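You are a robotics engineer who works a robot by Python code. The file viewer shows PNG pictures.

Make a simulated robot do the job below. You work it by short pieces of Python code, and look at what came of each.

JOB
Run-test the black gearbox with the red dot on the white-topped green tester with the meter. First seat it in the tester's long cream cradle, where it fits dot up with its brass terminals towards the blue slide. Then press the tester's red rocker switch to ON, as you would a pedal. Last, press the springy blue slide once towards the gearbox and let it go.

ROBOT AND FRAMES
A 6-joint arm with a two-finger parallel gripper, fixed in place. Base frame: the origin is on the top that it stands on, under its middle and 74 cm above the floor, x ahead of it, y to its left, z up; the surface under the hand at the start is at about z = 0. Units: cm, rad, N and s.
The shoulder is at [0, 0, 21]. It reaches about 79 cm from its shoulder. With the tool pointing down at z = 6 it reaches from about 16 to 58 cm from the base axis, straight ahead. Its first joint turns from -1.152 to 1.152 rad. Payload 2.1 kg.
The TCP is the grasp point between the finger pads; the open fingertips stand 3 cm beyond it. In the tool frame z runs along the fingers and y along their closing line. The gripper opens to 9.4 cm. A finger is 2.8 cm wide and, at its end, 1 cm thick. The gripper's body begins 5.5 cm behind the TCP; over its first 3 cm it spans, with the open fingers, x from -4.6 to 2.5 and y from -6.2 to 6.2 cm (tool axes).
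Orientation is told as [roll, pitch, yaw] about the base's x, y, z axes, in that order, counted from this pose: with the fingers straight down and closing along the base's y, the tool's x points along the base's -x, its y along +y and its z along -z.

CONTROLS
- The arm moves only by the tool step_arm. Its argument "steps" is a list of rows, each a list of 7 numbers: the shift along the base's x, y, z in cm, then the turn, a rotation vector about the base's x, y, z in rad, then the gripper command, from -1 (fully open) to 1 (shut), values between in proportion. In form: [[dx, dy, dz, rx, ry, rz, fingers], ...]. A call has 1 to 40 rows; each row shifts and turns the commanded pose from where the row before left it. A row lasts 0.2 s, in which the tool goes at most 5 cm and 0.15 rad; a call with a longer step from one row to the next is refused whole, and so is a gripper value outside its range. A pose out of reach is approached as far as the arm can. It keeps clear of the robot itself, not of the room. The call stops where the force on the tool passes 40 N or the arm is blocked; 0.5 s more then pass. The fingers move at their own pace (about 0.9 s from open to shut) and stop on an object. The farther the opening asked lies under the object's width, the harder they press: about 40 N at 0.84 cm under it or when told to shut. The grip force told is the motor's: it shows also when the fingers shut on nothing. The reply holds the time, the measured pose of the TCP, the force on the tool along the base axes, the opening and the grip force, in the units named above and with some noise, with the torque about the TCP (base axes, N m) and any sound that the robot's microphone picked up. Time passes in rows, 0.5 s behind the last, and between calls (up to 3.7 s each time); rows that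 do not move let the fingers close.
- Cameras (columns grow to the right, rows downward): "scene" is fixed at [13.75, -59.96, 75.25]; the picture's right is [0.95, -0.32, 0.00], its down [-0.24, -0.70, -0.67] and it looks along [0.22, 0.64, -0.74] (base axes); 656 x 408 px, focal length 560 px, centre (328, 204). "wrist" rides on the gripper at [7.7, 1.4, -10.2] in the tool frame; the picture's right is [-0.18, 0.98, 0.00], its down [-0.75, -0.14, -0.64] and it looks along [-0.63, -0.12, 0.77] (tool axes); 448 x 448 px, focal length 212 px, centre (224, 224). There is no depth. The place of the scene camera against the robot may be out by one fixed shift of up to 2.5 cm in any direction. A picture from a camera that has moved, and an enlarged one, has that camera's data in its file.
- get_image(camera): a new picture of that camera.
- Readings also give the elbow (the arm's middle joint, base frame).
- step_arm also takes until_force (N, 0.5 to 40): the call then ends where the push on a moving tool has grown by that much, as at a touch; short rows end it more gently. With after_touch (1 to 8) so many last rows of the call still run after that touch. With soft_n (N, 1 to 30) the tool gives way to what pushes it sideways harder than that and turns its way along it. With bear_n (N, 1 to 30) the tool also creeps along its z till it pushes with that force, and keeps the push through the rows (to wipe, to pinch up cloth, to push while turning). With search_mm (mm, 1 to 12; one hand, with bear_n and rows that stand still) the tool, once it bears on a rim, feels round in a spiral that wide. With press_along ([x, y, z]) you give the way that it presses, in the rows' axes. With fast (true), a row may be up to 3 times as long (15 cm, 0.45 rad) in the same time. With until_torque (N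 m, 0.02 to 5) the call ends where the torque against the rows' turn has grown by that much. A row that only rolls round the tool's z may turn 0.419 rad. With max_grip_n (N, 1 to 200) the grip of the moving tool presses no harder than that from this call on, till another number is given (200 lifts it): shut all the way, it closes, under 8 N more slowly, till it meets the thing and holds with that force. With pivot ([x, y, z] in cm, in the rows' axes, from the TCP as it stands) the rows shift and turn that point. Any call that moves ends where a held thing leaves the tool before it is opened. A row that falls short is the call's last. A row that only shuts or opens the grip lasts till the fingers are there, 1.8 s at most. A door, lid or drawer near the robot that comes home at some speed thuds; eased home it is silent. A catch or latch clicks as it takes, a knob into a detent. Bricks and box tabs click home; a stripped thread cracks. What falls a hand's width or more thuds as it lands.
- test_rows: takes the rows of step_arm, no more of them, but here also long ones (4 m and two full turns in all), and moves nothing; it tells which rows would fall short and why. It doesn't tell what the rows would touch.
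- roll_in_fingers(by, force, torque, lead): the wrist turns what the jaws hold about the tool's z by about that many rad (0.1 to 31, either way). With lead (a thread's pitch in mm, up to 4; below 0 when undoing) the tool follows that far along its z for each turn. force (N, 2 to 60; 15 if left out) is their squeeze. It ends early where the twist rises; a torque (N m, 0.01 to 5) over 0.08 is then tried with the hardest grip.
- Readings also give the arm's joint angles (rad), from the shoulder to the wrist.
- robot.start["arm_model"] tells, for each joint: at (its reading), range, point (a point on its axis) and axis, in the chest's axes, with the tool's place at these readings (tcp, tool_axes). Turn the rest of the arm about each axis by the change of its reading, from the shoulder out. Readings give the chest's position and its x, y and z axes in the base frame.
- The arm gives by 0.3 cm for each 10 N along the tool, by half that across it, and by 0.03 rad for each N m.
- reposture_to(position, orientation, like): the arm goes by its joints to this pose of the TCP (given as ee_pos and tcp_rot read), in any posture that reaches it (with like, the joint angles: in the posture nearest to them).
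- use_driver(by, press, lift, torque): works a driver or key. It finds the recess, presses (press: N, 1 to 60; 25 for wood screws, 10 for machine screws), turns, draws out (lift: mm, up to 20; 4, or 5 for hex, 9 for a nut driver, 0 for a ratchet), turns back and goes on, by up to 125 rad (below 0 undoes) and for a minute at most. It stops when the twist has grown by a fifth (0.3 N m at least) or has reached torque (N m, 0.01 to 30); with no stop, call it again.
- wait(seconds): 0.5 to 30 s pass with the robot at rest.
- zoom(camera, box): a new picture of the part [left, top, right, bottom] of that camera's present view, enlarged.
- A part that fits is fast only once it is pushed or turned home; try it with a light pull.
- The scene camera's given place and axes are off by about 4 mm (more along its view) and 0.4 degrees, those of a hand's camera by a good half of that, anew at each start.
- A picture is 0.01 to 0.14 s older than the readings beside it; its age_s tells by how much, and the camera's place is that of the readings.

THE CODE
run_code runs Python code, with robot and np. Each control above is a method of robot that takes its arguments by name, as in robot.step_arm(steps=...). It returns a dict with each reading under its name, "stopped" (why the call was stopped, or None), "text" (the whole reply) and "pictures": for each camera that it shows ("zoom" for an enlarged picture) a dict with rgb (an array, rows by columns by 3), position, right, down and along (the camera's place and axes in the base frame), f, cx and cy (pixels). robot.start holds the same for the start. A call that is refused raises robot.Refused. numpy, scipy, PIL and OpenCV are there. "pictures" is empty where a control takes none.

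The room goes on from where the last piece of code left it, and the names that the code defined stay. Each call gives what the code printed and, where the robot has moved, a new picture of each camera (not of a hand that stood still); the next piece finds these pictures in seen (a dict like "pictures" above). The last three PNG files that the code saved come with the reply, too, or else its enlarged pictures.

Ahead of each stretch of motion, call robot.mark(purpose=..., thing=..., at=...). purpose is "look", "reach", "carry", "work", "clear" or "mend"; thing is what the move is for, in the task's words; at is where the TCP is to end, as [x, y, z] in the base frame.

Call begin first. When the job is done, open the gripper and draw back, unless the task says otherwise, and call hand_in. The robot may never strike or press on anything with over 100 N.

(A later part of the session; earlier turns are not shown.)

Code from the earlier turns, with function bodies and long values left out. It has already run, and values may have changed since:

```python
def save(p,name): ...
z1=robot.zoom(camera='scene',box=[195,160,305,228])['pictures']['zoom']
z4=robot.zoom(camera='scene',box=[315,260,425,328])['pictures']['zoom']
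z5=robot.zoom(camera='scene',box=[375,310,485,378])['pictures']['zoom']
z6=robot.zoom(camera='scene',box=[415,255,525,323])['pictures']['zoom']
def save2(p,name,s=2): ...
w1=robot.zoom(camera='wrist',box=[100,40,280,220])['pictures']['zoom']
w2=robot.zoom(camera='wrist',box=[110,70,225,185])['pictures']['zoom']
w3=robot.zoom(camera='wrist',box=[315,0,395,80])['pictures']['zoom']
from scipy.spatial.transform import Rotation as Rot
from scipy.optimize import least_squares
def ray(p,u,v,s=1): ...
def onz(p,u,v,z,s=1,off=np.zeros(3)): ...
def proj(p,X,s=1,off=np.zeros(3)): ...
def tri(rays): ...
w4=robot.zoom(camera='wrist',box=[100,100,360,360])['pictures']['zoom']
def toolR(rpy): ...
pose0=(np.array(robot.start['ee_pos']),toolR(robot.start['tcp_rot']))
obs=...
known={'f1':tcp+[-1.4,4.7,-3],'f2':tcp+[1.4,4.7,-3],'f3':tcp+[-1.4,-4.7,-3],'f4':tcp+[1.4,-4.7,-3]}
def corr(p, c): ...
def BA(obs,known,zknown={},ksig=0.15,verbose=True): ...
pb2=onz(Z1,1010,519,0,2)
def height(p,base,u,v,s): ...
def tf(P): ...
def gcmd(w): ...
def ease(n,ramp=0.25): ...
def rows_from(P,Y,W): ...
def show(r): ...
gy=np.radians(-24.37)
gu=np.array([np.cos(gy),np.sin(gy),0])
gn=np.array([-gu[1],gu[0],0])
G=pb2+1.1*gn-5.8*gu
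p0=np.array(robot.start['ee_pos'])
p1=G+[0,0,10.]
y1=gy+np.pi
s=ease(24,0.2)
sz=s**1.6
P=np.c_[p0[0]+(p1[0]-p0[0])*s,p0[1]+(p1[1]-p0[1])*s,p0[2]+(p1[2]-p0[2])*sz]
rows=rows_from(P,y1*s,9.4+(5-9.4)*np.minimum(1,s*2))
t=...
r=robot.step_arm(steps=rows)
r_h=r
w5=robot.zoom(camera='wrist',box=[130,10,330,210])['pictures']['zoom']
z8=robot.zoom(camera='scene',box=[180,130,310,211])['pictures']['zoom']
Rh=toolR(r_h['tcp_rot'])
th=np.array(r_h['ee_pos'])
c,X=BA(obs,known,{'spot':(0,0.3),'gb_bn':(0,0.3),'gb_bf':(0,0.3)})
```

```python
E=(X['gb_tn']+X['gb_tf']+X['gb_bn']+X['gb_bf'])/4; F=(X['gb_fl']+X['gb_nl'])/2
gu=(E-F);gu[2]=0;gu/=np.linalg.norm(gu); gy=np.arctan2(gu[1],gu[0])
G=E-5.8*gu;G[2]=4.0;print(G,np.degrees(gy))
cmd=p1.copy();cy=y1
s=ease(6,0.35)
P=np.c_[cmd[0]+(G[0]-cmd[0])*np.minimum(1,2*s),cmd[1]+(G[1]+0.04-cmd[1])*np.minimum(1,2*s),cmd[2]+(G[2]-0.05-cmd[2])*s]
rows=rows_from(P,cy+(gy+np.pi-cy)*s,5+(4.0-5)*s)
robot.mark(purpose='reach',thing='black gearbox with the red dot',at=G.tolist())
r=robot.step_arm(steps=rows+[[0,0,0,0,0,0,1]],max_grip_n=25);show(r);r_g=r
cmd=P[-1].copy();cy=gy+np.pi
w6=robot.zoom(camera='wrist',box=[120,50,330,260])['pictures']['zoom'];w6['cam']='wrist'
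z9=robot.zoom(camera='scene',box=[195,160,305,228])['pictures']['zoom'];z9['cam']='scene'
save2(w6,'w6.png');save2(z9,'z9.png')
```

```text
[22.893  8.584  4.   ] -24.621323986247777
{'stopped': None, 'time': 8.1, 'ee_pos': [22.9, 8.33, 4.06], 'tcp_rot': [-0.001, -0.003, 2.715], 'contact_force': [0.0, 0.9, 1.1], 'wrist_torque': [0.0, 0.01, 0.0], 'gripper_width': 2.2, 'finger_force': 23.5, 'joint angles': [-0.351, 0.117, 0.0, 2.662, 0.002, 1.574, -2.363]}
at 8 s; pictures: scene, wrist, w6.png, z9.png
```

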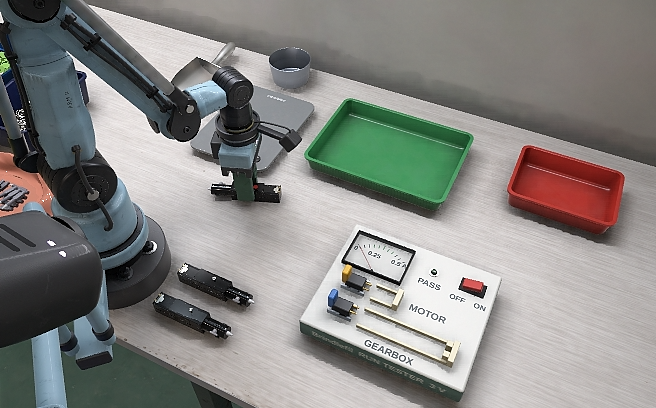

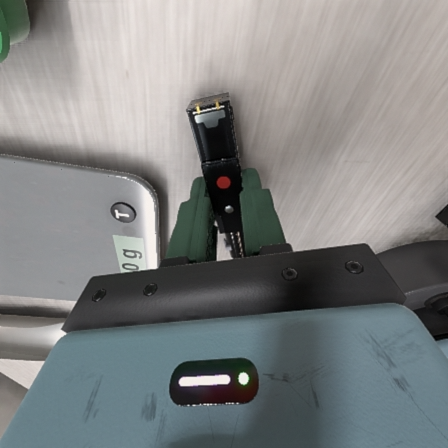

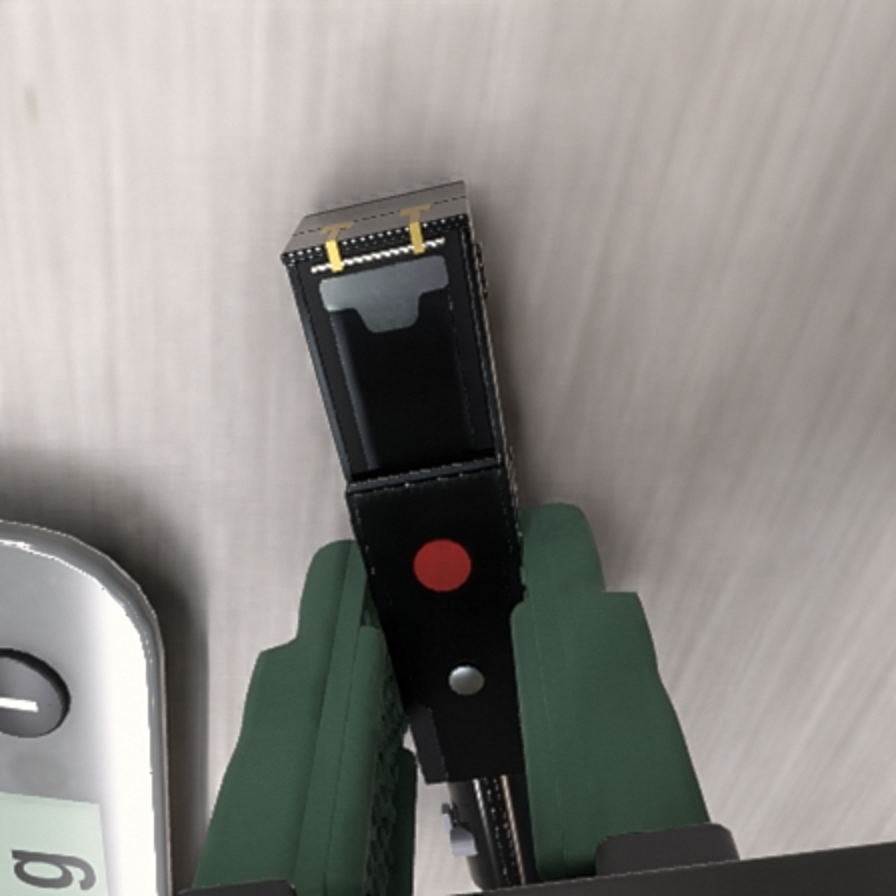

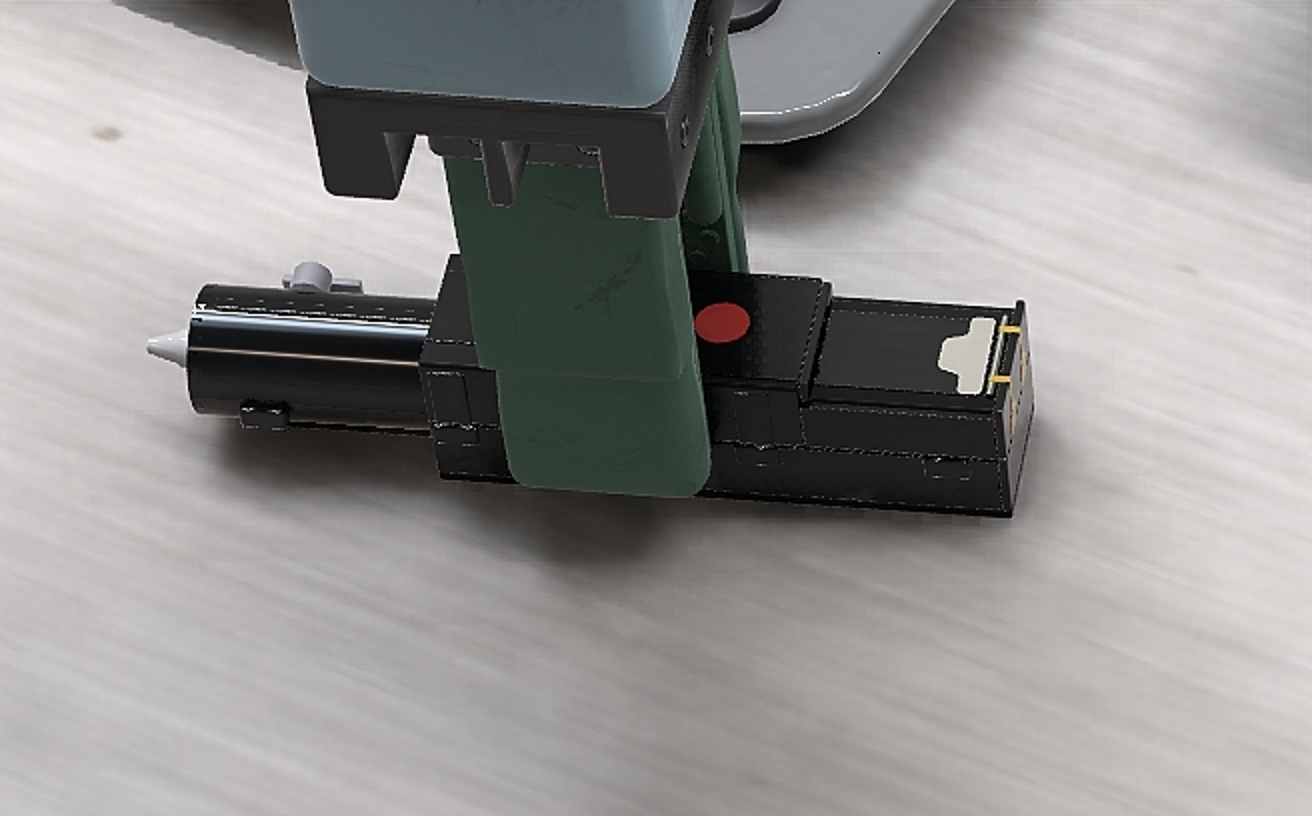

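```python
Rg=toolR(r_g['tcp_rot']);tg=np.array(r_g['ee_pos'])
print(w6['position'],Rg.T@(w6['position']-tg), seen['wrist']['position'], r_g['pictures']['wrist']['position'] if 'wrist' in r_g['pictures'] else None)
for nm,w,(t_,R_) in (('0',w1,pose0),('h',w5,(th,Rh)),('g',w6,(tg,Rg))):
    A=np.array([w['right'],w['down'],w['along']]).T
    print(nm,R_.T@(w['position']-t_),(R_.T@A).T.round(4).tolist())
W6=corr(w6,c)
for n,uv in dict(dot=(442.5,566),pin=(466,680),spot=(30,104),gb_bn=(464,181),gb_bf=(305,217),gb_tf=(281,257),gb_tn=(469,211),gb_fl=(426,783),gb_fr=(346,491)).items():
    print(n,proj(W6,X[n],2),uv, onz(W6,*uv,X[n][2],2)-X[n])
print(r_g['text'])
```

```text
[29.26  4.19 14.29] [  7.472   1.127 -10.254] [29.26  4.19 14.29] None
0 [  7.609   1.55  -10.405] [[-0.1847, 0.9828, 0.0007], [-0.7543, -0.1413, -0.6412], [-0.6301, -0.119, 0.7674]]
h [  7.733   1.331 -10.367] [[-0.1844, 0.9828, -0.0008], [-0.7533, -0.1418, -0.6422], [-0.6312, -0.1177, 0.7665]]
g [  7.472   1.127 -10.254] [[-0.1847, 0.9828, -0.0011], [-0.7532, -0.1422, -0.6422], [-0.6313, -0.1178, 0.7665]]
dot [449.141 556.479] (442.5, 566) [-0.07   0.166 -0.   ]
pin [470.828 672.81 ] (466, 680) [-0.072  0.14   0.   ]
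spot [28.735 82.943] (30, 104) [-0.15   0.167 -0.   ]
gb_bn [471.241 163.832] (464, 181) [-0.106  0.19  -0.   ]
gb_bf [309.102 199.78 ] (305, 217) [-0.124  0.182 -0.   ]
gb_tf [286.244 237.001] (281, 257) [-0.122  0.192  0.   ]
gb_tn [481.603 195.98 ] (469, 211) [-0.04   0.197  0.   ]
gb_fl [429.119 778.709] (426, 783) [-0.052  0.105 -0.   ]
gb_fr [352.839 482.372] (346, 491) [-0.043  0.155  0.   ]
time: 8.1
ee_pos: [22.9, 8.33, 4.06]
tcp_rot: [-0.001, -0.003, 2.715]
contact_force: [0.0, 0.9, 1.1]
wrist_torque: [0.0, 0.01, 0.0]
gripper_width: 2.2
finger_force: 23.5
joint angles: [-0.351, 0.117, 0.0, 2.662, 0.002, 1.574, -2.363]
elbow: [2.7, 0.91, 45.76]
joints allow a turn about the tool's z of: [5.236, -0.524]
chest position: [0.05, -0.03, 20.99]
chest axes: [[1.0, 0.0, 0.0], [0.0, 1.0, 0.0], [0.0, 0.0, 1.0]]
at 8 s; pictures: none, as the robot has not moved
```

```python
O=(X['railf']+X['railn'])/2;O[2]=0
Eend=(X['end_fr']+X['end_nr'])/2;a=np.arctan2(Eend[1]-O[1],Eend[0]-O[0]);print(np.degrees(a))
ex=np.array([np.cos(a),np.sin(a),0]);ey=np.array([-np.sin(a),np.cos(a),0])
T=O+5.6*ex+[0,0,10.2]
p0=np.array([22.88,8.45,4.03])
n=36
s=np.r_[np.zeros(3),ease(30,0.18),np.ones(3)]
up=np.r_[ease(10,0.4),np.ones(26)]; dn=np.r_[np.zeros(29),ease(7,0.45)]
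zz=p0[2]+(14.5-p0[2])*up+(T[2]-14.5)*dn
P=np.c_[p0[0]+(T[0]-p0[0])*s,p0[1]+(T[1]-p0[1])*s,zz]
rows=rows_from(P,2.714+(a-2.714)*s,np.zeros(n+1))
print(len(rows),np.abs(np.array(rows)).max(0),T)
robot.mark(purpose='carry',thing='black gearbox with the red dot, to the long cream cradle',at=[float(T[0]),float(T[1]),7.7])
r=robot.step_arm(steps=rows);show(r);r_c=r
def Z(cam,box):
    p=robot.zoom(camera=cam,box=box)['pictures']['zoom'];p['cam']=cam;return p
w7=Z('wrist',[120,50,330,260]);z10=Z('scene',[315,260,425,328]);z11=Z('scene',[375,310,485,378])
save2(w7,'w7.png');save2(z10,'z10.png');save2(z11,'z11.png')
```

```text
-44.958020524462874
36 [0.53  1.435 1.745 0.    0.    0.142 1.   ] [ 35.924 -26.905  10.2  ]
{'stopped': None, 'time': 15.6, 'ee_pos': [35.97, -26.92, 10.13], 'tcp_rot': [-0.005, -0.001, -0.791], 'contact_force': [-0.9, 0.7, -0.3], 'wrist_torque': [-0.01, -0.02, 0.01], 'gripper_width': 2.2, 'finger_force': 23.4, 'joint angles': [0.642, 0.557, 0.0, 2.091, -0.005, 1.569, 0.148]}
at 16 s; pictures: scene, wrist, w7.png, z10.png, z11.png
```

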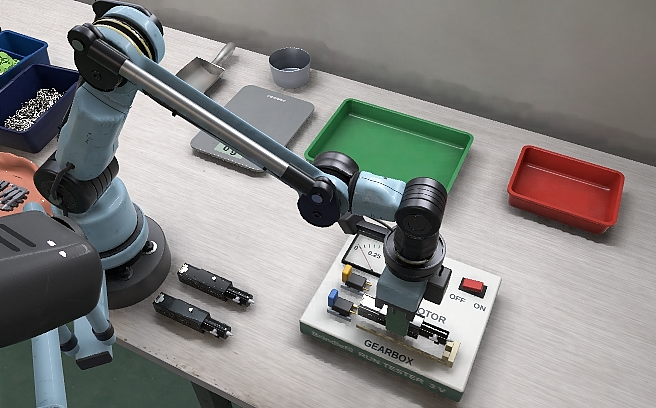

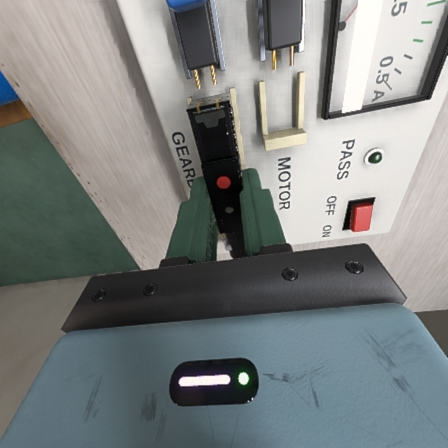

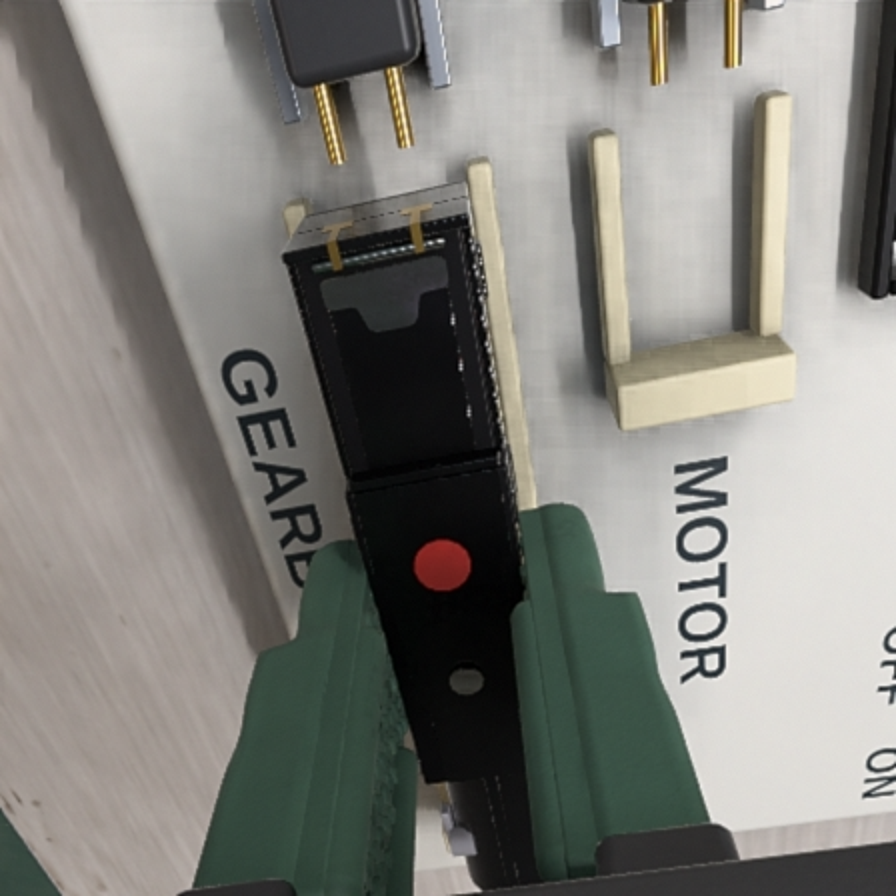

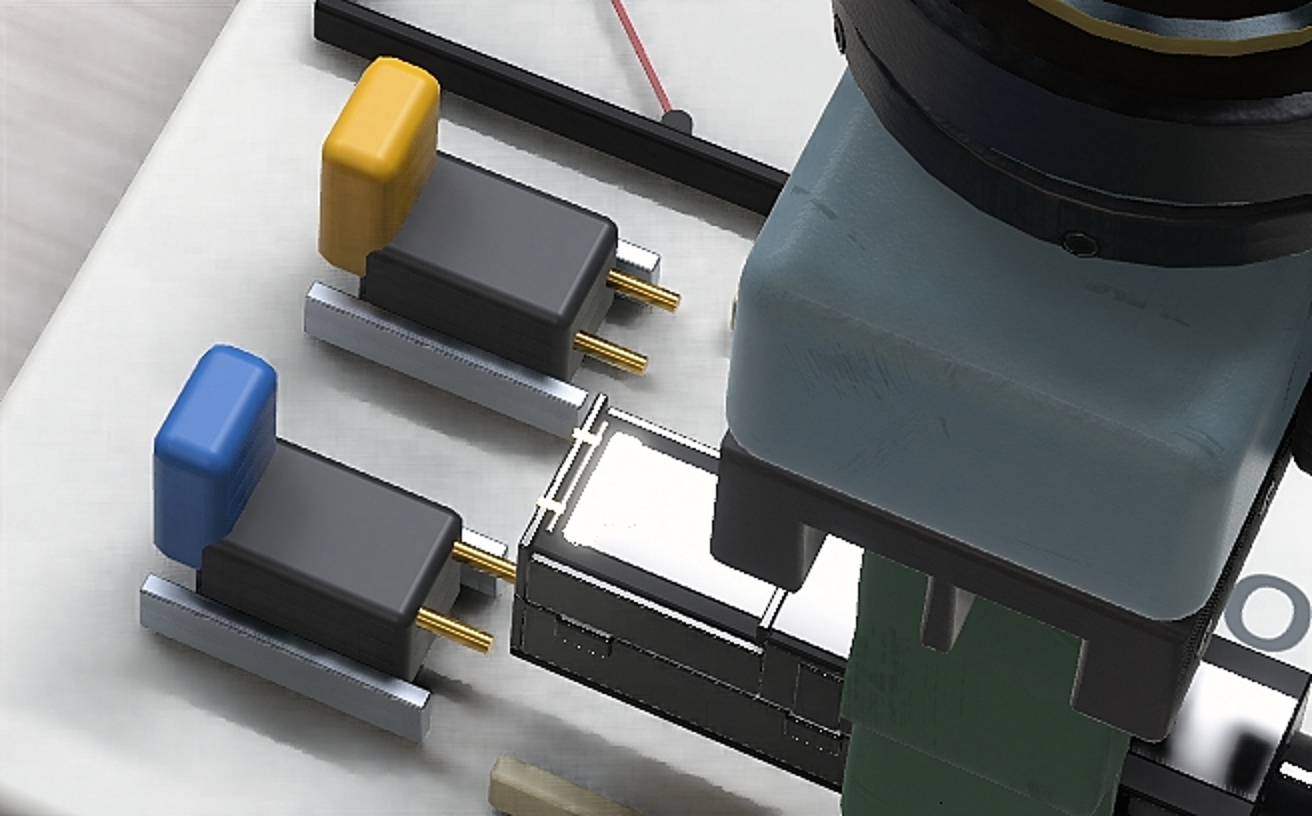

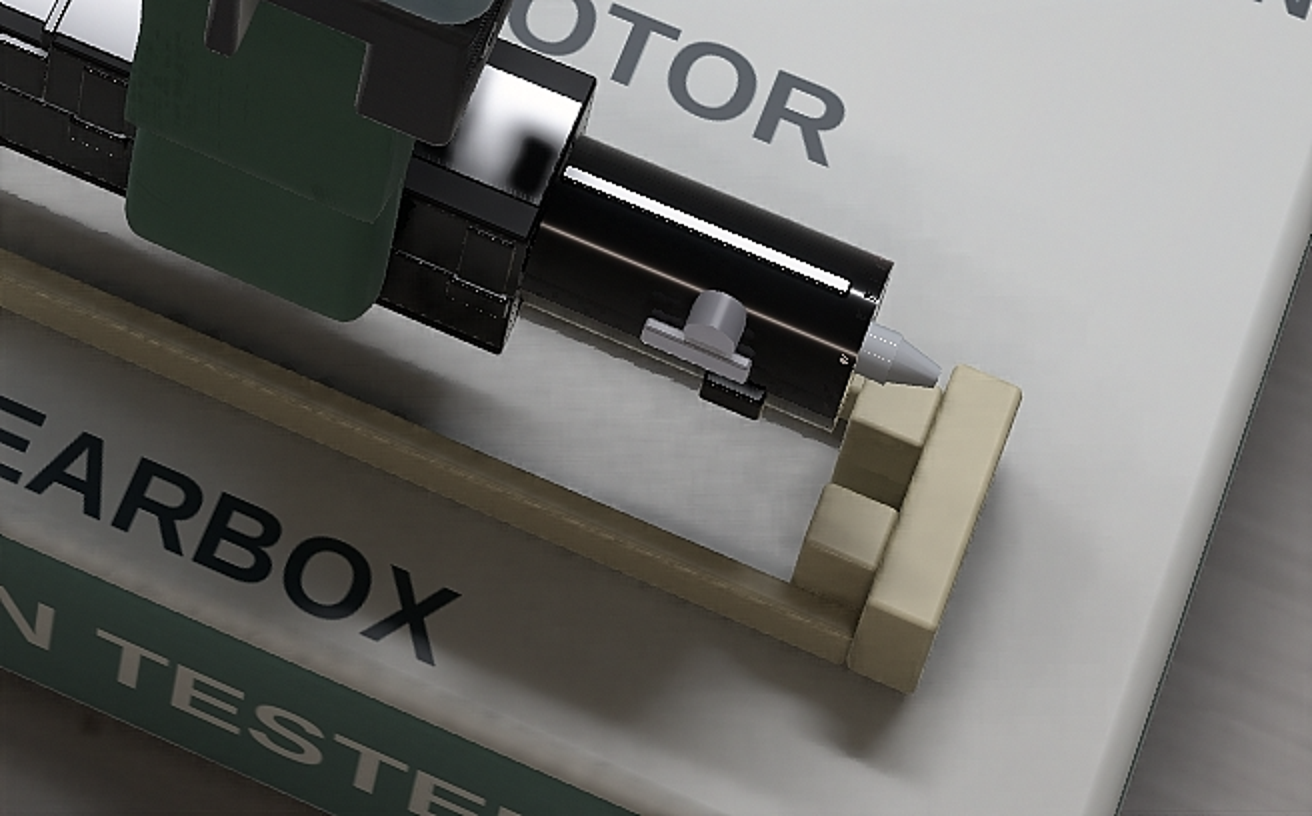

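```python
w8=Z('wrist',[165,55,255,145]);w9=Z('wrist',[305,135,415,245]);w10=Z('wrist',[155,0,365,210])
save2(w8,'w8.png');save2(w9,'w9.png');save2(w10,'w10.png')
```

```text
at 16 s; pictures: w8.png, w9.png, w10.png
```

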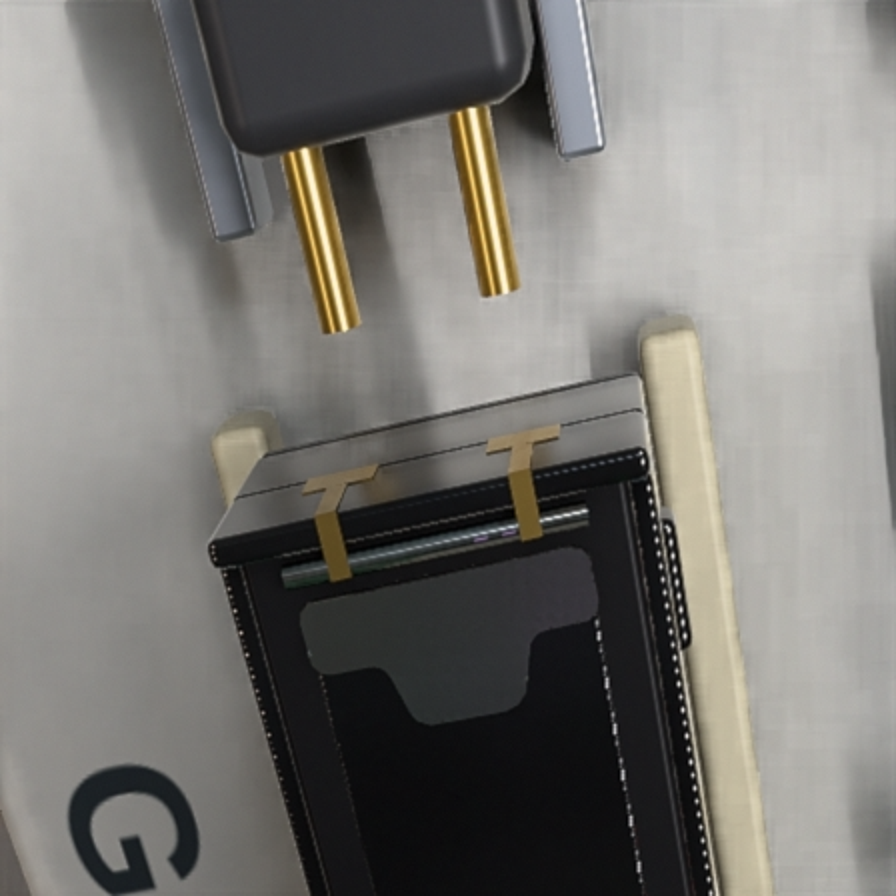

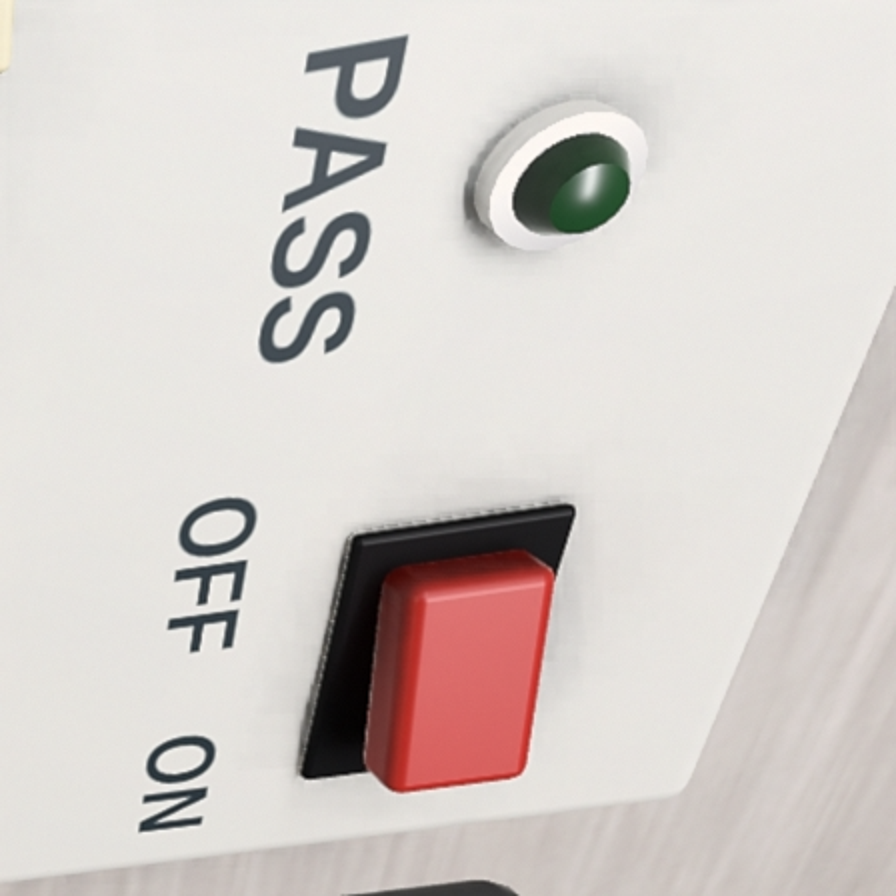

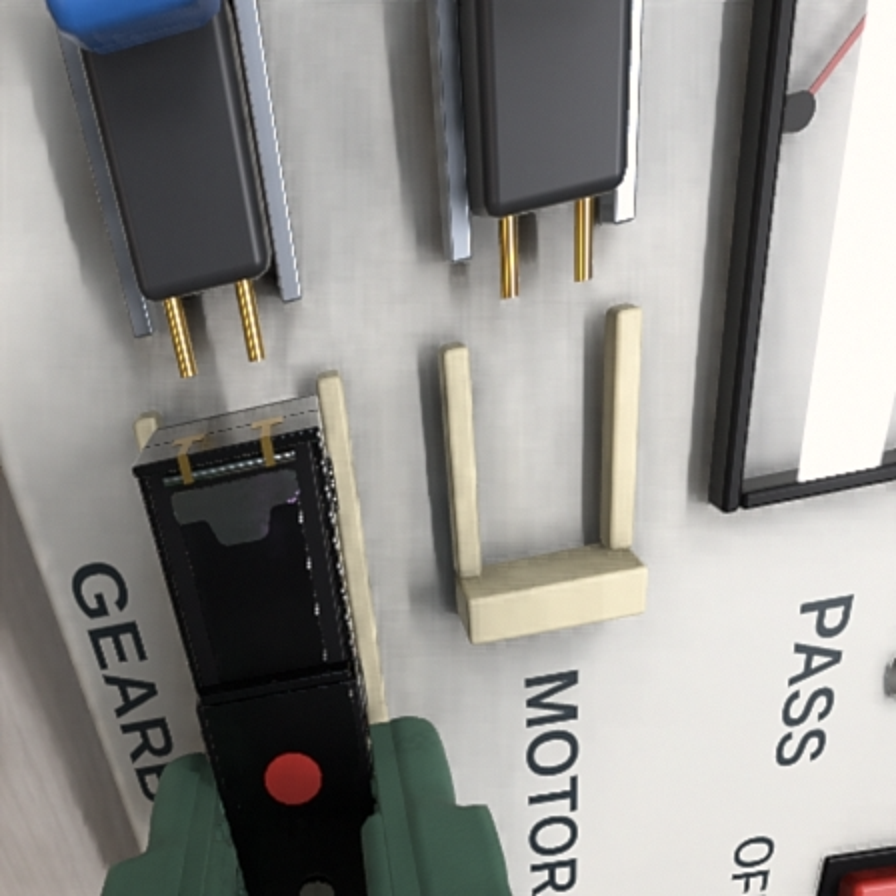

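```python
for w,v in ((w1,0),(w2,0),(w3,0),(w4,0),(w5,1),(w6,2),(w7,3),(w8,3),(w9,3),(w10,3)): w['view']=v
NV=8
def corr(p,c):
    q=dict(p); A=np.array([p['right'],p['down'],p['along']]).T
    if p['cam']=='scene':
        q['position']=np.array(p['position'])+c[0:3]; A2=A@Rot.from_rotvec(c[3:6]).as_matrix()
    else:
        k=12+6*p['view']
        q['position']=np.array(p['position'])+A@c[6:9]+c[k:k+3]; A2=A@Rot.from_rotvec(c[9:12]+c[k+3:k+6]).as_matrix()
    q['right'],q['down'],q['along']=A2.T
    return q
def BA(obs,known,zknown={},ksig=0.15,verbose=True,level=()):
    names=list(obs);nc=12+6*NV
    X0=[known[n] if n in known else tri([ray(*o) for o in obs[n]])[0] for n in names]
    pics={id(o[0]):o[0] for n in names for o in obs[n]}
    def res(x):
        c=x[:nc];X=x[nc:].reshape(-1,3);r=[]
        r+=list(c[0:3]/1.5)+list(c[3:6]/0.005)+list(c[6:9]/0.18)+list(c[9:12]/0.003)+list(c[12:]/np.tile([.12,.12,.12,.002,.002,.002],NV))
        Q={k:corr(p,c) for k,p in pics.items()}
        for n,Xi in zip(names,X):
            for (p,u,v,s) in obs[n]:
                q=Q[id(p)]; dist=np.linalg.norm(Xi-q['position'])
                sig=np.hypot(1.5,0.015*q['f']*s/dist)
                r+=list((proj(q,Xi,s)-[u,v])/sig)
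            if n in known: r+=list((Xi-known[n])/ksig)
            if n in zknown: r.append((Xi[2]-zknown[n][0])/zknown[n][1])
        for grp in level:
            zs=np.array([X[names.index(n)][2] for n in grp]); r+=list((zs-zs.mean())/0.02)
        return np.array(r)
    sol=least_squares(res,np.r_[np.zeros(nc),np.ravel(X0)],x_scale='jac')
    c=sol.x[:nc];X=dict(zip(names,sol.x[nc:].reshape(-1,3)))
    if verbose:
        print('cost',sol.cost,'c',c.reshape(-1,6))
        for i,n in enumerate(names): print(n,X[n],tf(X[n]),[np.round(proj(corr(p,c),X[n],s)-[u,v],1).tolist() for p,u,v,s in obs[n]])
    return c,X
obs['bpin_n'].append((w8,341,329,2));obs['bpin_f'].append((w8,500,292,2))
obs['ypin_n'].append((w10,510,296,2));obs['ypin_f'].append((w10,583,280,2))
obs['pivot'].append((w10,797,112,2))
obs['railf']=[(z4,601,571,2),(w2,468,375,2),(w8,670,333,2)]
obs['railn']=[(z4,501,765,2),(w2,340,288,2),(w8,239,431,2)]
obs['mot_nr'].append((w10,473,644,2));obs['mot_fr'].append((w10,646,613,2))
obs['rb_nl'].append((w9,355,537,2));obs['rb_fl'].append((w9,576,505,2));obs['rb_nr'].append((w9,304,779,2))
obs['P_tl']=[(z6,56,272,2),(w9,409,34,2),(w2,705,764,2)]
obs['P_bl']=[(z6,29,326,2),(w9,310,54,2),(w2,676,745,2)]
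obs['N_tr']=[(z6,846,621,2),(w9,201,825,2)]
obs['N_br']=[(z6,828,676,2),(w9,138,832,2)]
obs['R_br']=[(z5,829,167,2),(w7,680,684,2),(w2,432,832,2)]
obs['h_bn']=[(z10,511,653,2),(w8,266,453,2)]
obs['h_tn']=[(z10,519,545,2),(w8,208,549,2)]
obs['h_tf']=[(z10,602,393,2),(w8,647,452,2)]
obs['h_t1']=[(z10,540,501,2),(w8,327,517,2)]
obs['h_t2']=[(z10,576,433,2),(w8,521,475,2)]
obs['h_s1']=[(z10,563,511,2),(w8,341,580,2)]
obs['h_s2']=[(z10,599,442,2),(w8,532,539,2)]
obs['h_step']=[(z10,770,627,2),(w7,347,491,2)]
obs['h_fn']=[(z11,536,209,2),(w7,426,783,2)]
obs['rk_nl']=[(z6,576,356,2),(w9,423,599,2)]
obs['rk_fl']=[(z6,604,281,2),(w9,548,583,2)]
obs['rk_nr']=[(z6,779,407,2),(w9,404,787,2)]
obs['rk_fr']=[(z6,808,328,2),(w9,521,772,2)]
zk={'spot':(0,0.3),'gb_bn':(0,0.3),'gb_bf':(0,0.3)}
lev=[('P_tl','P_bl','N_tr','N_br','R_br'),('mot_nr','mot_fr','end_nr','end_fr'),('railf','railn'),('bpin_n','bpin_f'),('spot','gb_bn','gb_bf')]
c,X=BA(obs,known,zk,level=lev)
```

```text
cost 259.3885480474721 c [[ 0.33  -0.183 -2.157 -0.002  0.002  0.   ]
 [-0.147 -0.16   0.059 -0.    -0.003 -0.003]
 [-0.013 -0.078 -0.066 -0.    -0.003  0.002]
 [-0.03  -0.042  0.02   0.    -0.     0.   ]
 [ 0.    -0.     0.     0.    -0.     0.   ]
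 [-0.054  0.011 -0.02  -0.     0.001 -0.004]
 [ 0.    -0.    -0.    -0.     0.    -0.   ]
 [-0.    -0.     0.     0.    -0.    -0.   ]
 [-0.    -0.     0.     0.    -0.    -0.   ]
 [ 0.    -0.    -0.     0.    -0.     0.   ]]
bpin_n [ 31.128 -22.977   5.277] [-0.57  -0.61   5.277] [[1.2, -0.3], [-0.3, 1.2], [-1.3, -1.2]]
bpin_f [ 31.825 -22.267   5.284] [-0.578  0.386  5.284] [[0.2, 1.2], [0.4, 2.4], [-1.0, -1.6]]
ypin_n [ 34.365 -19.71    4.798] [-0.587  3.989  4.798] [[-0.6, -0.0], [0.3, -0.3], [0.2, 0.7]]
ypin_f [ 35.067 -19.009   4.831] [-0.586  4.981  4.831] [[-1.3, 0.5], [-0.0, 0.7], [0.6, 0.4]]
pivot [ 36.239 -16.132   4.204] [-1.789  7.845  4.204] [[-3.5, 1.0], [0.6, 1.4], [1.2, 1.4]]
lamp [ 44.94  -19.433   4.287] [ 6.7   11.657  4.287] [[-2.0, 1.3], [0.8, 3.4]]
railf [ 32.898 -21.961   4.388] [-0.035  1.36   4.388] [[-3.9, -0.1], [2.6, 0.0], [0.3, 3.3]]
railn [ 30.855 -24.015   4.389] [-0.029 -1.538  4.389] [[-2.8, 0.4], [1.4, 1.4], [-0.0, 1.4]]
end_fr [ 42.725 -31.597   5.269] [13.727  1.485  5.269] [[-1.1, -0.3], [-0.9, 1.9]]
end_nr [ 40.43  -33.855   5.284] [13.699 -1.735  5.284] [[-0.6, 1.4], [1.6, 0.7]]
mot_nr [ 37.006 -23.617   5.277] [4.042 3.091 5.277] [[0.4, -0.3], [1.3, 1.0], [-2.0, -0.5]]
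mot_fr [ 39.014 -21.623   5.273] [4.054 5.921 5.273] [[-0.9, -0.9], [1.8, 2.3], [-2.5, 0.3]]
gb_tn [27.674  4.971  2.583] [-22.761  16.726   2.583] [[-0.9, 1.7], [2.2, 1.1], [1.4, -0.7]]
gb_tf [28.6    7.072  2.32 ] [-23.591  18.867   2.32 ] [[-0.6, -0.8], [-1.3, 0.5], [-0.6, 1.2]]
spot [31.64   9.138 -0.006] [-22.899  22.477  -0.006] [[1.9, 0.4], [1.7, -1.0], [1.2, -1.0]]
rb_nl [ 47.121 -23.12    3.768] [10.849 10.59   3.768] [[0.1, 0.0], [1.1, -1.5], [-0.0, 0.7]]
rb_fl [ 48.771 -21.456   3.78 ] [10.84  12.933  3.78 ] [[-0.6, 0.0], [4.3, -1.0], [-0.8, 1.6]]
rb_nr [ 49.788 -25.758   3.813] [14.6   10.608  3.813] [[-0.6, 0.5], [2.3, 1.0], [-0.4, 0.7]]
f1 [32.116 -7.854 29.245] [-10.556  10.79   29.245] [[-0.2, -0.2], [-0.5, -0.1]]
f2 [34.827 -7.845 29.257] [-8.644 12.712 29.257] [[0.1, -0.3], [-0.6, -0.3]]
f3 [ 32.075 -17.43   29.288] [-3.819  3.985 29.288] [[0.9, -0.6], [-0.2, -1.4]]
f4 [ 34.831 -17.445  29.283] [-1.858  5.922 29.283] [[0.1, -0.1]]
dot [24.24   7.801  2.612] [-27.191  16.303   2.612] [[0.1, 0.0], [0.0, 0.1]]
pin [22.429  8.651  2.701] [-29.073  15.625   2.701] [[0.1, 0.0], [-0.0, 0.1]]
gb_bn [27.686  5.049  0.001] [-22.808  16.79    0.001] [[0.6, 0.6], [-0.3, -1.1], [-1.3, -0.7]]
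gb_bf [28.602  7.068 -0.008] [-23.586  18.866  -0.008] [[0.1, -1.5], [-0.9, -0.8], [-0.4, -0.5]]
gb_fl [20.812 10.618  2.463] [-31.607  15.874   2.463] [[-0.0, -0.0], [0.0, -0.0]]
gb_nl [19.947  8.558  2.601] [-30.764  13.805   2.601] [[0.2, 0.1], [-0.0, 0.3]]
gb_fr [25.884  8.251  2.547] [-26.346  17.782   2.547] [[0.5, -0.0], [-0.2, 2.4], [-0.8, 0.6]]
f5 [25.068 10.171  7.138] [-28.279  18.564   7.138] [[-0.8, -0.5], [0.2, -0.9]]
f6 [22.933  5.488  7.123] [-26.481  13.742   7.123] [[-0.2, -0.0]]
P_tl [ 42.707 -19.382   3.624] [ 5.084 10.116  3.624] [[-0.6, 1.6], [-0.5, 1.8], [4.7, -1.2]]
P_bl [ 42.074 -20.013   3.628] [5.082 9.221 3.628] [[1.9, 1.0], [-1.0, -0.7], [2.7, -1.0]]
N_tr [ 49.541 -27.061   3.631] [15.346  9.51   3.631] [[1.3, 1.2], [0.3, -2.4]]
N_br [ 48.97  -27.639   3.623] [15.35   8.698  3.623] [[1.3, -0.4], [-0.8, -1.8]]
R_br [ 42.829 -27.446   3.561] [10.868  4.496  3.561] [[6.4, -10.5], [10.3, -4.4], [-23.0, -11.6]]
h_bn [ 31.095 -23.626   6.136] [-0.134 -1.092  6.136] [[0.7, -0.0], [-0.4, -0.4]]
h_tn [ 31.102 -23.644   8.473] [-0.117 -1.1    8.473] [[2.4, -0.1], [-1.5, -1.6]]
h_tf [ 32.712 -22.037   8.413] [-0.113  1.175  8.413] [[0.2, -0.0], [-0.2, -0.2]]
h_t1 [ 31.531 -23.177   8.461] [-0.142 -0.466  8.461] [[2.1, -0.1], [-1.3, -1.4]]
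h_t2 [ 32.24  -22.468   8.456] [-0.143  0.536  8.456] [[1.7, -0.2], [-1.1, -1.1]]
h_s1 [ 31.732 -23.387   8.466] [ 0.147 -0.473  8.466] [[2.5, -0.2], [-1.6, -1.7]]
h_s2 [ 32.44  -22.673   8.473] [0.144 0.533 8.473] [[1.9, -0.3], [-1.3, -1.3]]
h_step [ 33.237 -25.652   8.715] [ 2.813 -1.012  8.715] [[-1.6, 0.5], [1.3, 1.1]]
h_fn [ 37.208 -29.483   8.853] [ 8.33  -0.917  8.853] [[-5.9, 3.8], [6.8, 4.9]]
rk_nl [ 47.841 -23.075   4.464] [11.326 11.13   4.464] [[-1.2, 2.3], [1.8, 0.8]]
rk_fl [ 48.743 -22.16    4.464] [11.318 12.415  4.464] [[0.6, -1.4], [-1.0, -0.4]]
rk_nr [ 49.588 -24.777   4.969] [13.765 11.16   4.969] [[-0.1, 0.3], [0.2, 0.1]]
rk_fr [ 50.518 -23.855   4.946] [13.771 12.47   4.946] [[0.4, -0.9], [-0.7, -0.3]]
at 16 s; pictures: none, as the robot has not moved
```

```python
obs['R_br']=[(z5,829,167,2),(w7,680,684,2),(w2,396,820,2)]
obs.pop('h_fn');obs.pop('lamp')
c,X=BA(obs,known,zk,level=lev,verbose=False)
O=(X['railf']+X['railn'])/2;O[2]=0
Eend=(X['end_fr']+X['end_nr'])/2;a=np.arctan2(Eend[1]-O[1],Eend[0]-O[0]);print(O,np.degrees(a))
ex=np.array([np.cos(a),np.sin(a),0]);ey=np.array([-np.sin(a),np.cos(a),0])
print(c.reshape(-1,6)[:6])
for n in X:
    if not n.startswith(('gb','f','dot','pin')): print(n,tf(X[n]),[np.round(proj(corr(p,c),X[n],s)-[u,v],1).tolist() for p,u,v,s in obs[n]])
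Z11,Z10,Z5,Z4=corr(z11,c),corr(z10,c),corr(z5,c),corr(z4,c)
zb=X['h_bn'][2];ze=X['end_nr'][2];zt=X['P_tl'][2]
print('front bottom near',tf(onz(Z11,500,354,zb,2)))
for dz in (1.2,1.3,1.4): print('tip',dz,tf(onz(Z11,938,378,zb+dz,2)))
print('cyl end top',tf(onz(Z11,880,296,zb+2.35,2)))
for uv in [(874,363),(850,416),(832,481),(804,540),(941,391),(921,445),(897,510),(873,568)]: print('blk',tf(onz(Z5,*uv,ze,2)))
```

```text
[ 31.909 -22.98    0.   ] -45.00581150545129
[[ 0.343 -0.324 -2.123 -0.001  0.002 -0.   ]
 [-0.192 -0.171  0.081 -0.001 -0.002 -0.001]
 [-0.007 -0.103 -0.074  0.    -0.001  0.   ]
 [-0.03  -0.031  0.043  0.     0.    -0.   ]
 [-0.     0.    -0.     0.    -0.    -0.   ]
 [-0.051  0.031 -0.046 -0.001  0.    -0.   ]]
bpin_n [-0.541 -0.523  5.202] [[1.3, -0.7], [-0.9, -0.3], [-0.4, -0.7]]
bpin_f [-0.548  0.473  5.211] [[0.6, 1.0], [-0.2, 1.1], [-0.2, -1.4]]
ypin_n [-0.554  4.083  4.729] [[0.4, -0.1], [-0.3, -0.7], [0.4, 0.0]]
ypin_f [-0.553  5.076  4.765] [[-0.2, 0.5], [-0.7, 0.3], [0.6, -0.4]]
pivot [-1.755  7.945  4.141] [[-1.8, 1.1], [-0.2, 1.7], [0.7, 0.1]]
railf [-0.001  1.45   4.311] [[-3.2, -0.1], [1.9, -0.9], [0.9, 3.1]]
railn [ 0.001 -1.45   4.311] [[-2.7, -0.1], [0.8, -0.2], [0.9, 2.0]]
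end_fr [13.784  1.612  5.174] [[-0.7, -1.1], [-1.8, 1.4]]
end_nr [13.761 -1.612  5.189] [[-0.1, 0.4], [0.5, 0.0]]
mot_nr [4.085 3.189 5.192] [[1.2, 0.3], [0.4, 0.3], [-0.9, -1.4]]
mot_fr [4.098 6.024 5.189] [[0.2, -0.0], [0.8, 1.9], [-1.7, -1.2]]
spot [-22.937  22.531  -0.015] [[1.5, 0.3], [1.1, -0.7], [0.8, -0.6]]
rb_nl [10.891 10.651  3.784] [[0.5, -0.1], [-1.3, -1.2], [0.4, -0.3]]
rb_fl [10.88  12.984  3.815] [[-0.1, -0.2], [1.7, -0.4], [-0.4, 0.6]]
rb_nr [14.643 10.665  3.833] [[-0.5, 0.6], [-0.5, 1.3], [0.4, -0.2]]
P_tl [ 5.109 10.162  3.685] [[-0.9, -0.5], [-0.1, 1.4], [1.1, -0.6]]
P_bl [5.106 9.27  3.688] [[1.4, -1.3], [-0.7, -0.8], [-0.9, -0.6]]
N_tr [15.376  9.539  3.697] [[0.4, 0.7], [0.3, -0.9]]
N_br [15.38   8.727  3.687] [[0.3, -0.9], [-0.8, -0.1]]
R_br [10.905  4.319  3.689] [[0.9, -0.4], [1.0, 0.6], [-0.6, -2.5]]
h_bn [-0.109 -1.015  6.061] [[0.1, -0.0], [-0.1, -0.1]]
h_tn [-0.095 -1.03   8.407] [[1.3, -0.1], [-0.8, -0.8]]
h_tf [-0.087  1.247  8.356] [[-0.4, 0.1], [0.3, 0.2]]
h_t1 [-0.12  -0.395  8.398] [[1.1, -0.1], [-0.7, -0.7]]
h_t2 [-0.118  0.608  8.397] [[0.9, -0.1], [-0.6, -0.6]]
h_s1 [ 0.171 -0.402  8.403] [[1.5, -0.1], [-1.0, -1.0]]
h_s2 [0.169 0.604 8.414] [[1.1, -0.2], [-0.7, -0.7]]
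h_step [ 2.845 -0.944  8.657] [[-2.7, 0.8], [2.1, 1.8]]
rk_nl [11.365 11.173  4.501] [[-1.2, 2.3], [1.9, 0.8]]
rk_fl [11.355 12.451  4.512] [[0.6, -1.4], [-1.0, -0.4]]
rk_nr [13.805 11.199  5.007] [[-0.3, 0.6], [0.5, 0.2]]
rk_fr [13.809 12.503  4.994] [[0.3, -0.7], [-0.5, -0.2]]
front bottom near [ 8.452 -1.028  6.061]
tip 1.2 [12.925  0.115  7.261]
tip 1.3 [12.926  0.056  7.361]
tip 1.4 [12.928 -0.004  7.461]
cyl end top [12.082  0.098  8.411]
blk [12.196  1.208  5.189]
blk [12.157  0.461  5.189]
blk [12.225 -0.387  5.189]
blk [12.17  -1.204  5.189]
blk [12.977  1.205  5.189]
blk [12.978  0.468  5.189]
blk [12.98  -0.407  5.189]
blk [12.957 -1.19   5.189]
at 16 s; pictures: none, as the robot has not moved
```

```python
d=-0.09*ex-0.10*ey
rows=[[d[0]/2,d[1]/2,-0.3,0,0,0,1],[d[0]/2,d[1]/2,-0.4,0,0,0,1]]+[[0,0,-z,0,0,0,1] for z in (0.4,0.35,0.3,0.2,0.15,0.12,0.1,0.1,0.1,0.1,0.1)]
rows=[[float(x) for x in q] for q in rows]
robot.mark(purpose='carry',thing='black gearbox with the red dot, into the long cream cradle',at=[35.82,-26.92,7.75])
r=robot.step_arm(steps=rows,until_force=4);print(r['text']);r_p=r
w11=Z('wrist',[165,55,255,145]);w11['view']=4;z12=Z('scene',[315,285,425,353]);z13=Z('scene',[375,310,485,378])
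save2(w11,'w11.png');save2(z12,'z12.png');save2(z13,'z13.png')
```

```text
time: 18.3
ee_pos: [35.86, -26.98, 7.78]
tcp_rot: [-0.005, -0.003, -0.791]
contact_force: [0.7, -1.0, 0.3]
wrist_torque: [0.01, 0.0, -0.01]
gripper_width: 2.2
finger_force: 22.9
joint angles: [0.642, 0.602, 0.0, 2.173, -0.005, 1.569, 0.148]
elbow: [11.46, -8.4, 41.48]
joints allow a turn about the tool's z of: [2.793, -3.142]
chest position: [0.05, -0.03, 20.99]
chest axes: [[1.0, 0.0, 0.0], [0.0, 1.0, 0.0], [0.0, 0.0, 1.0]]
stopped in row 11: the force on the tool changed by as much as was asked; the commanded pose now lies on the row's line, as far along as the tool got
at 18 s; pictures: scene, wrist, w11.png, z12.png, z13.png
```

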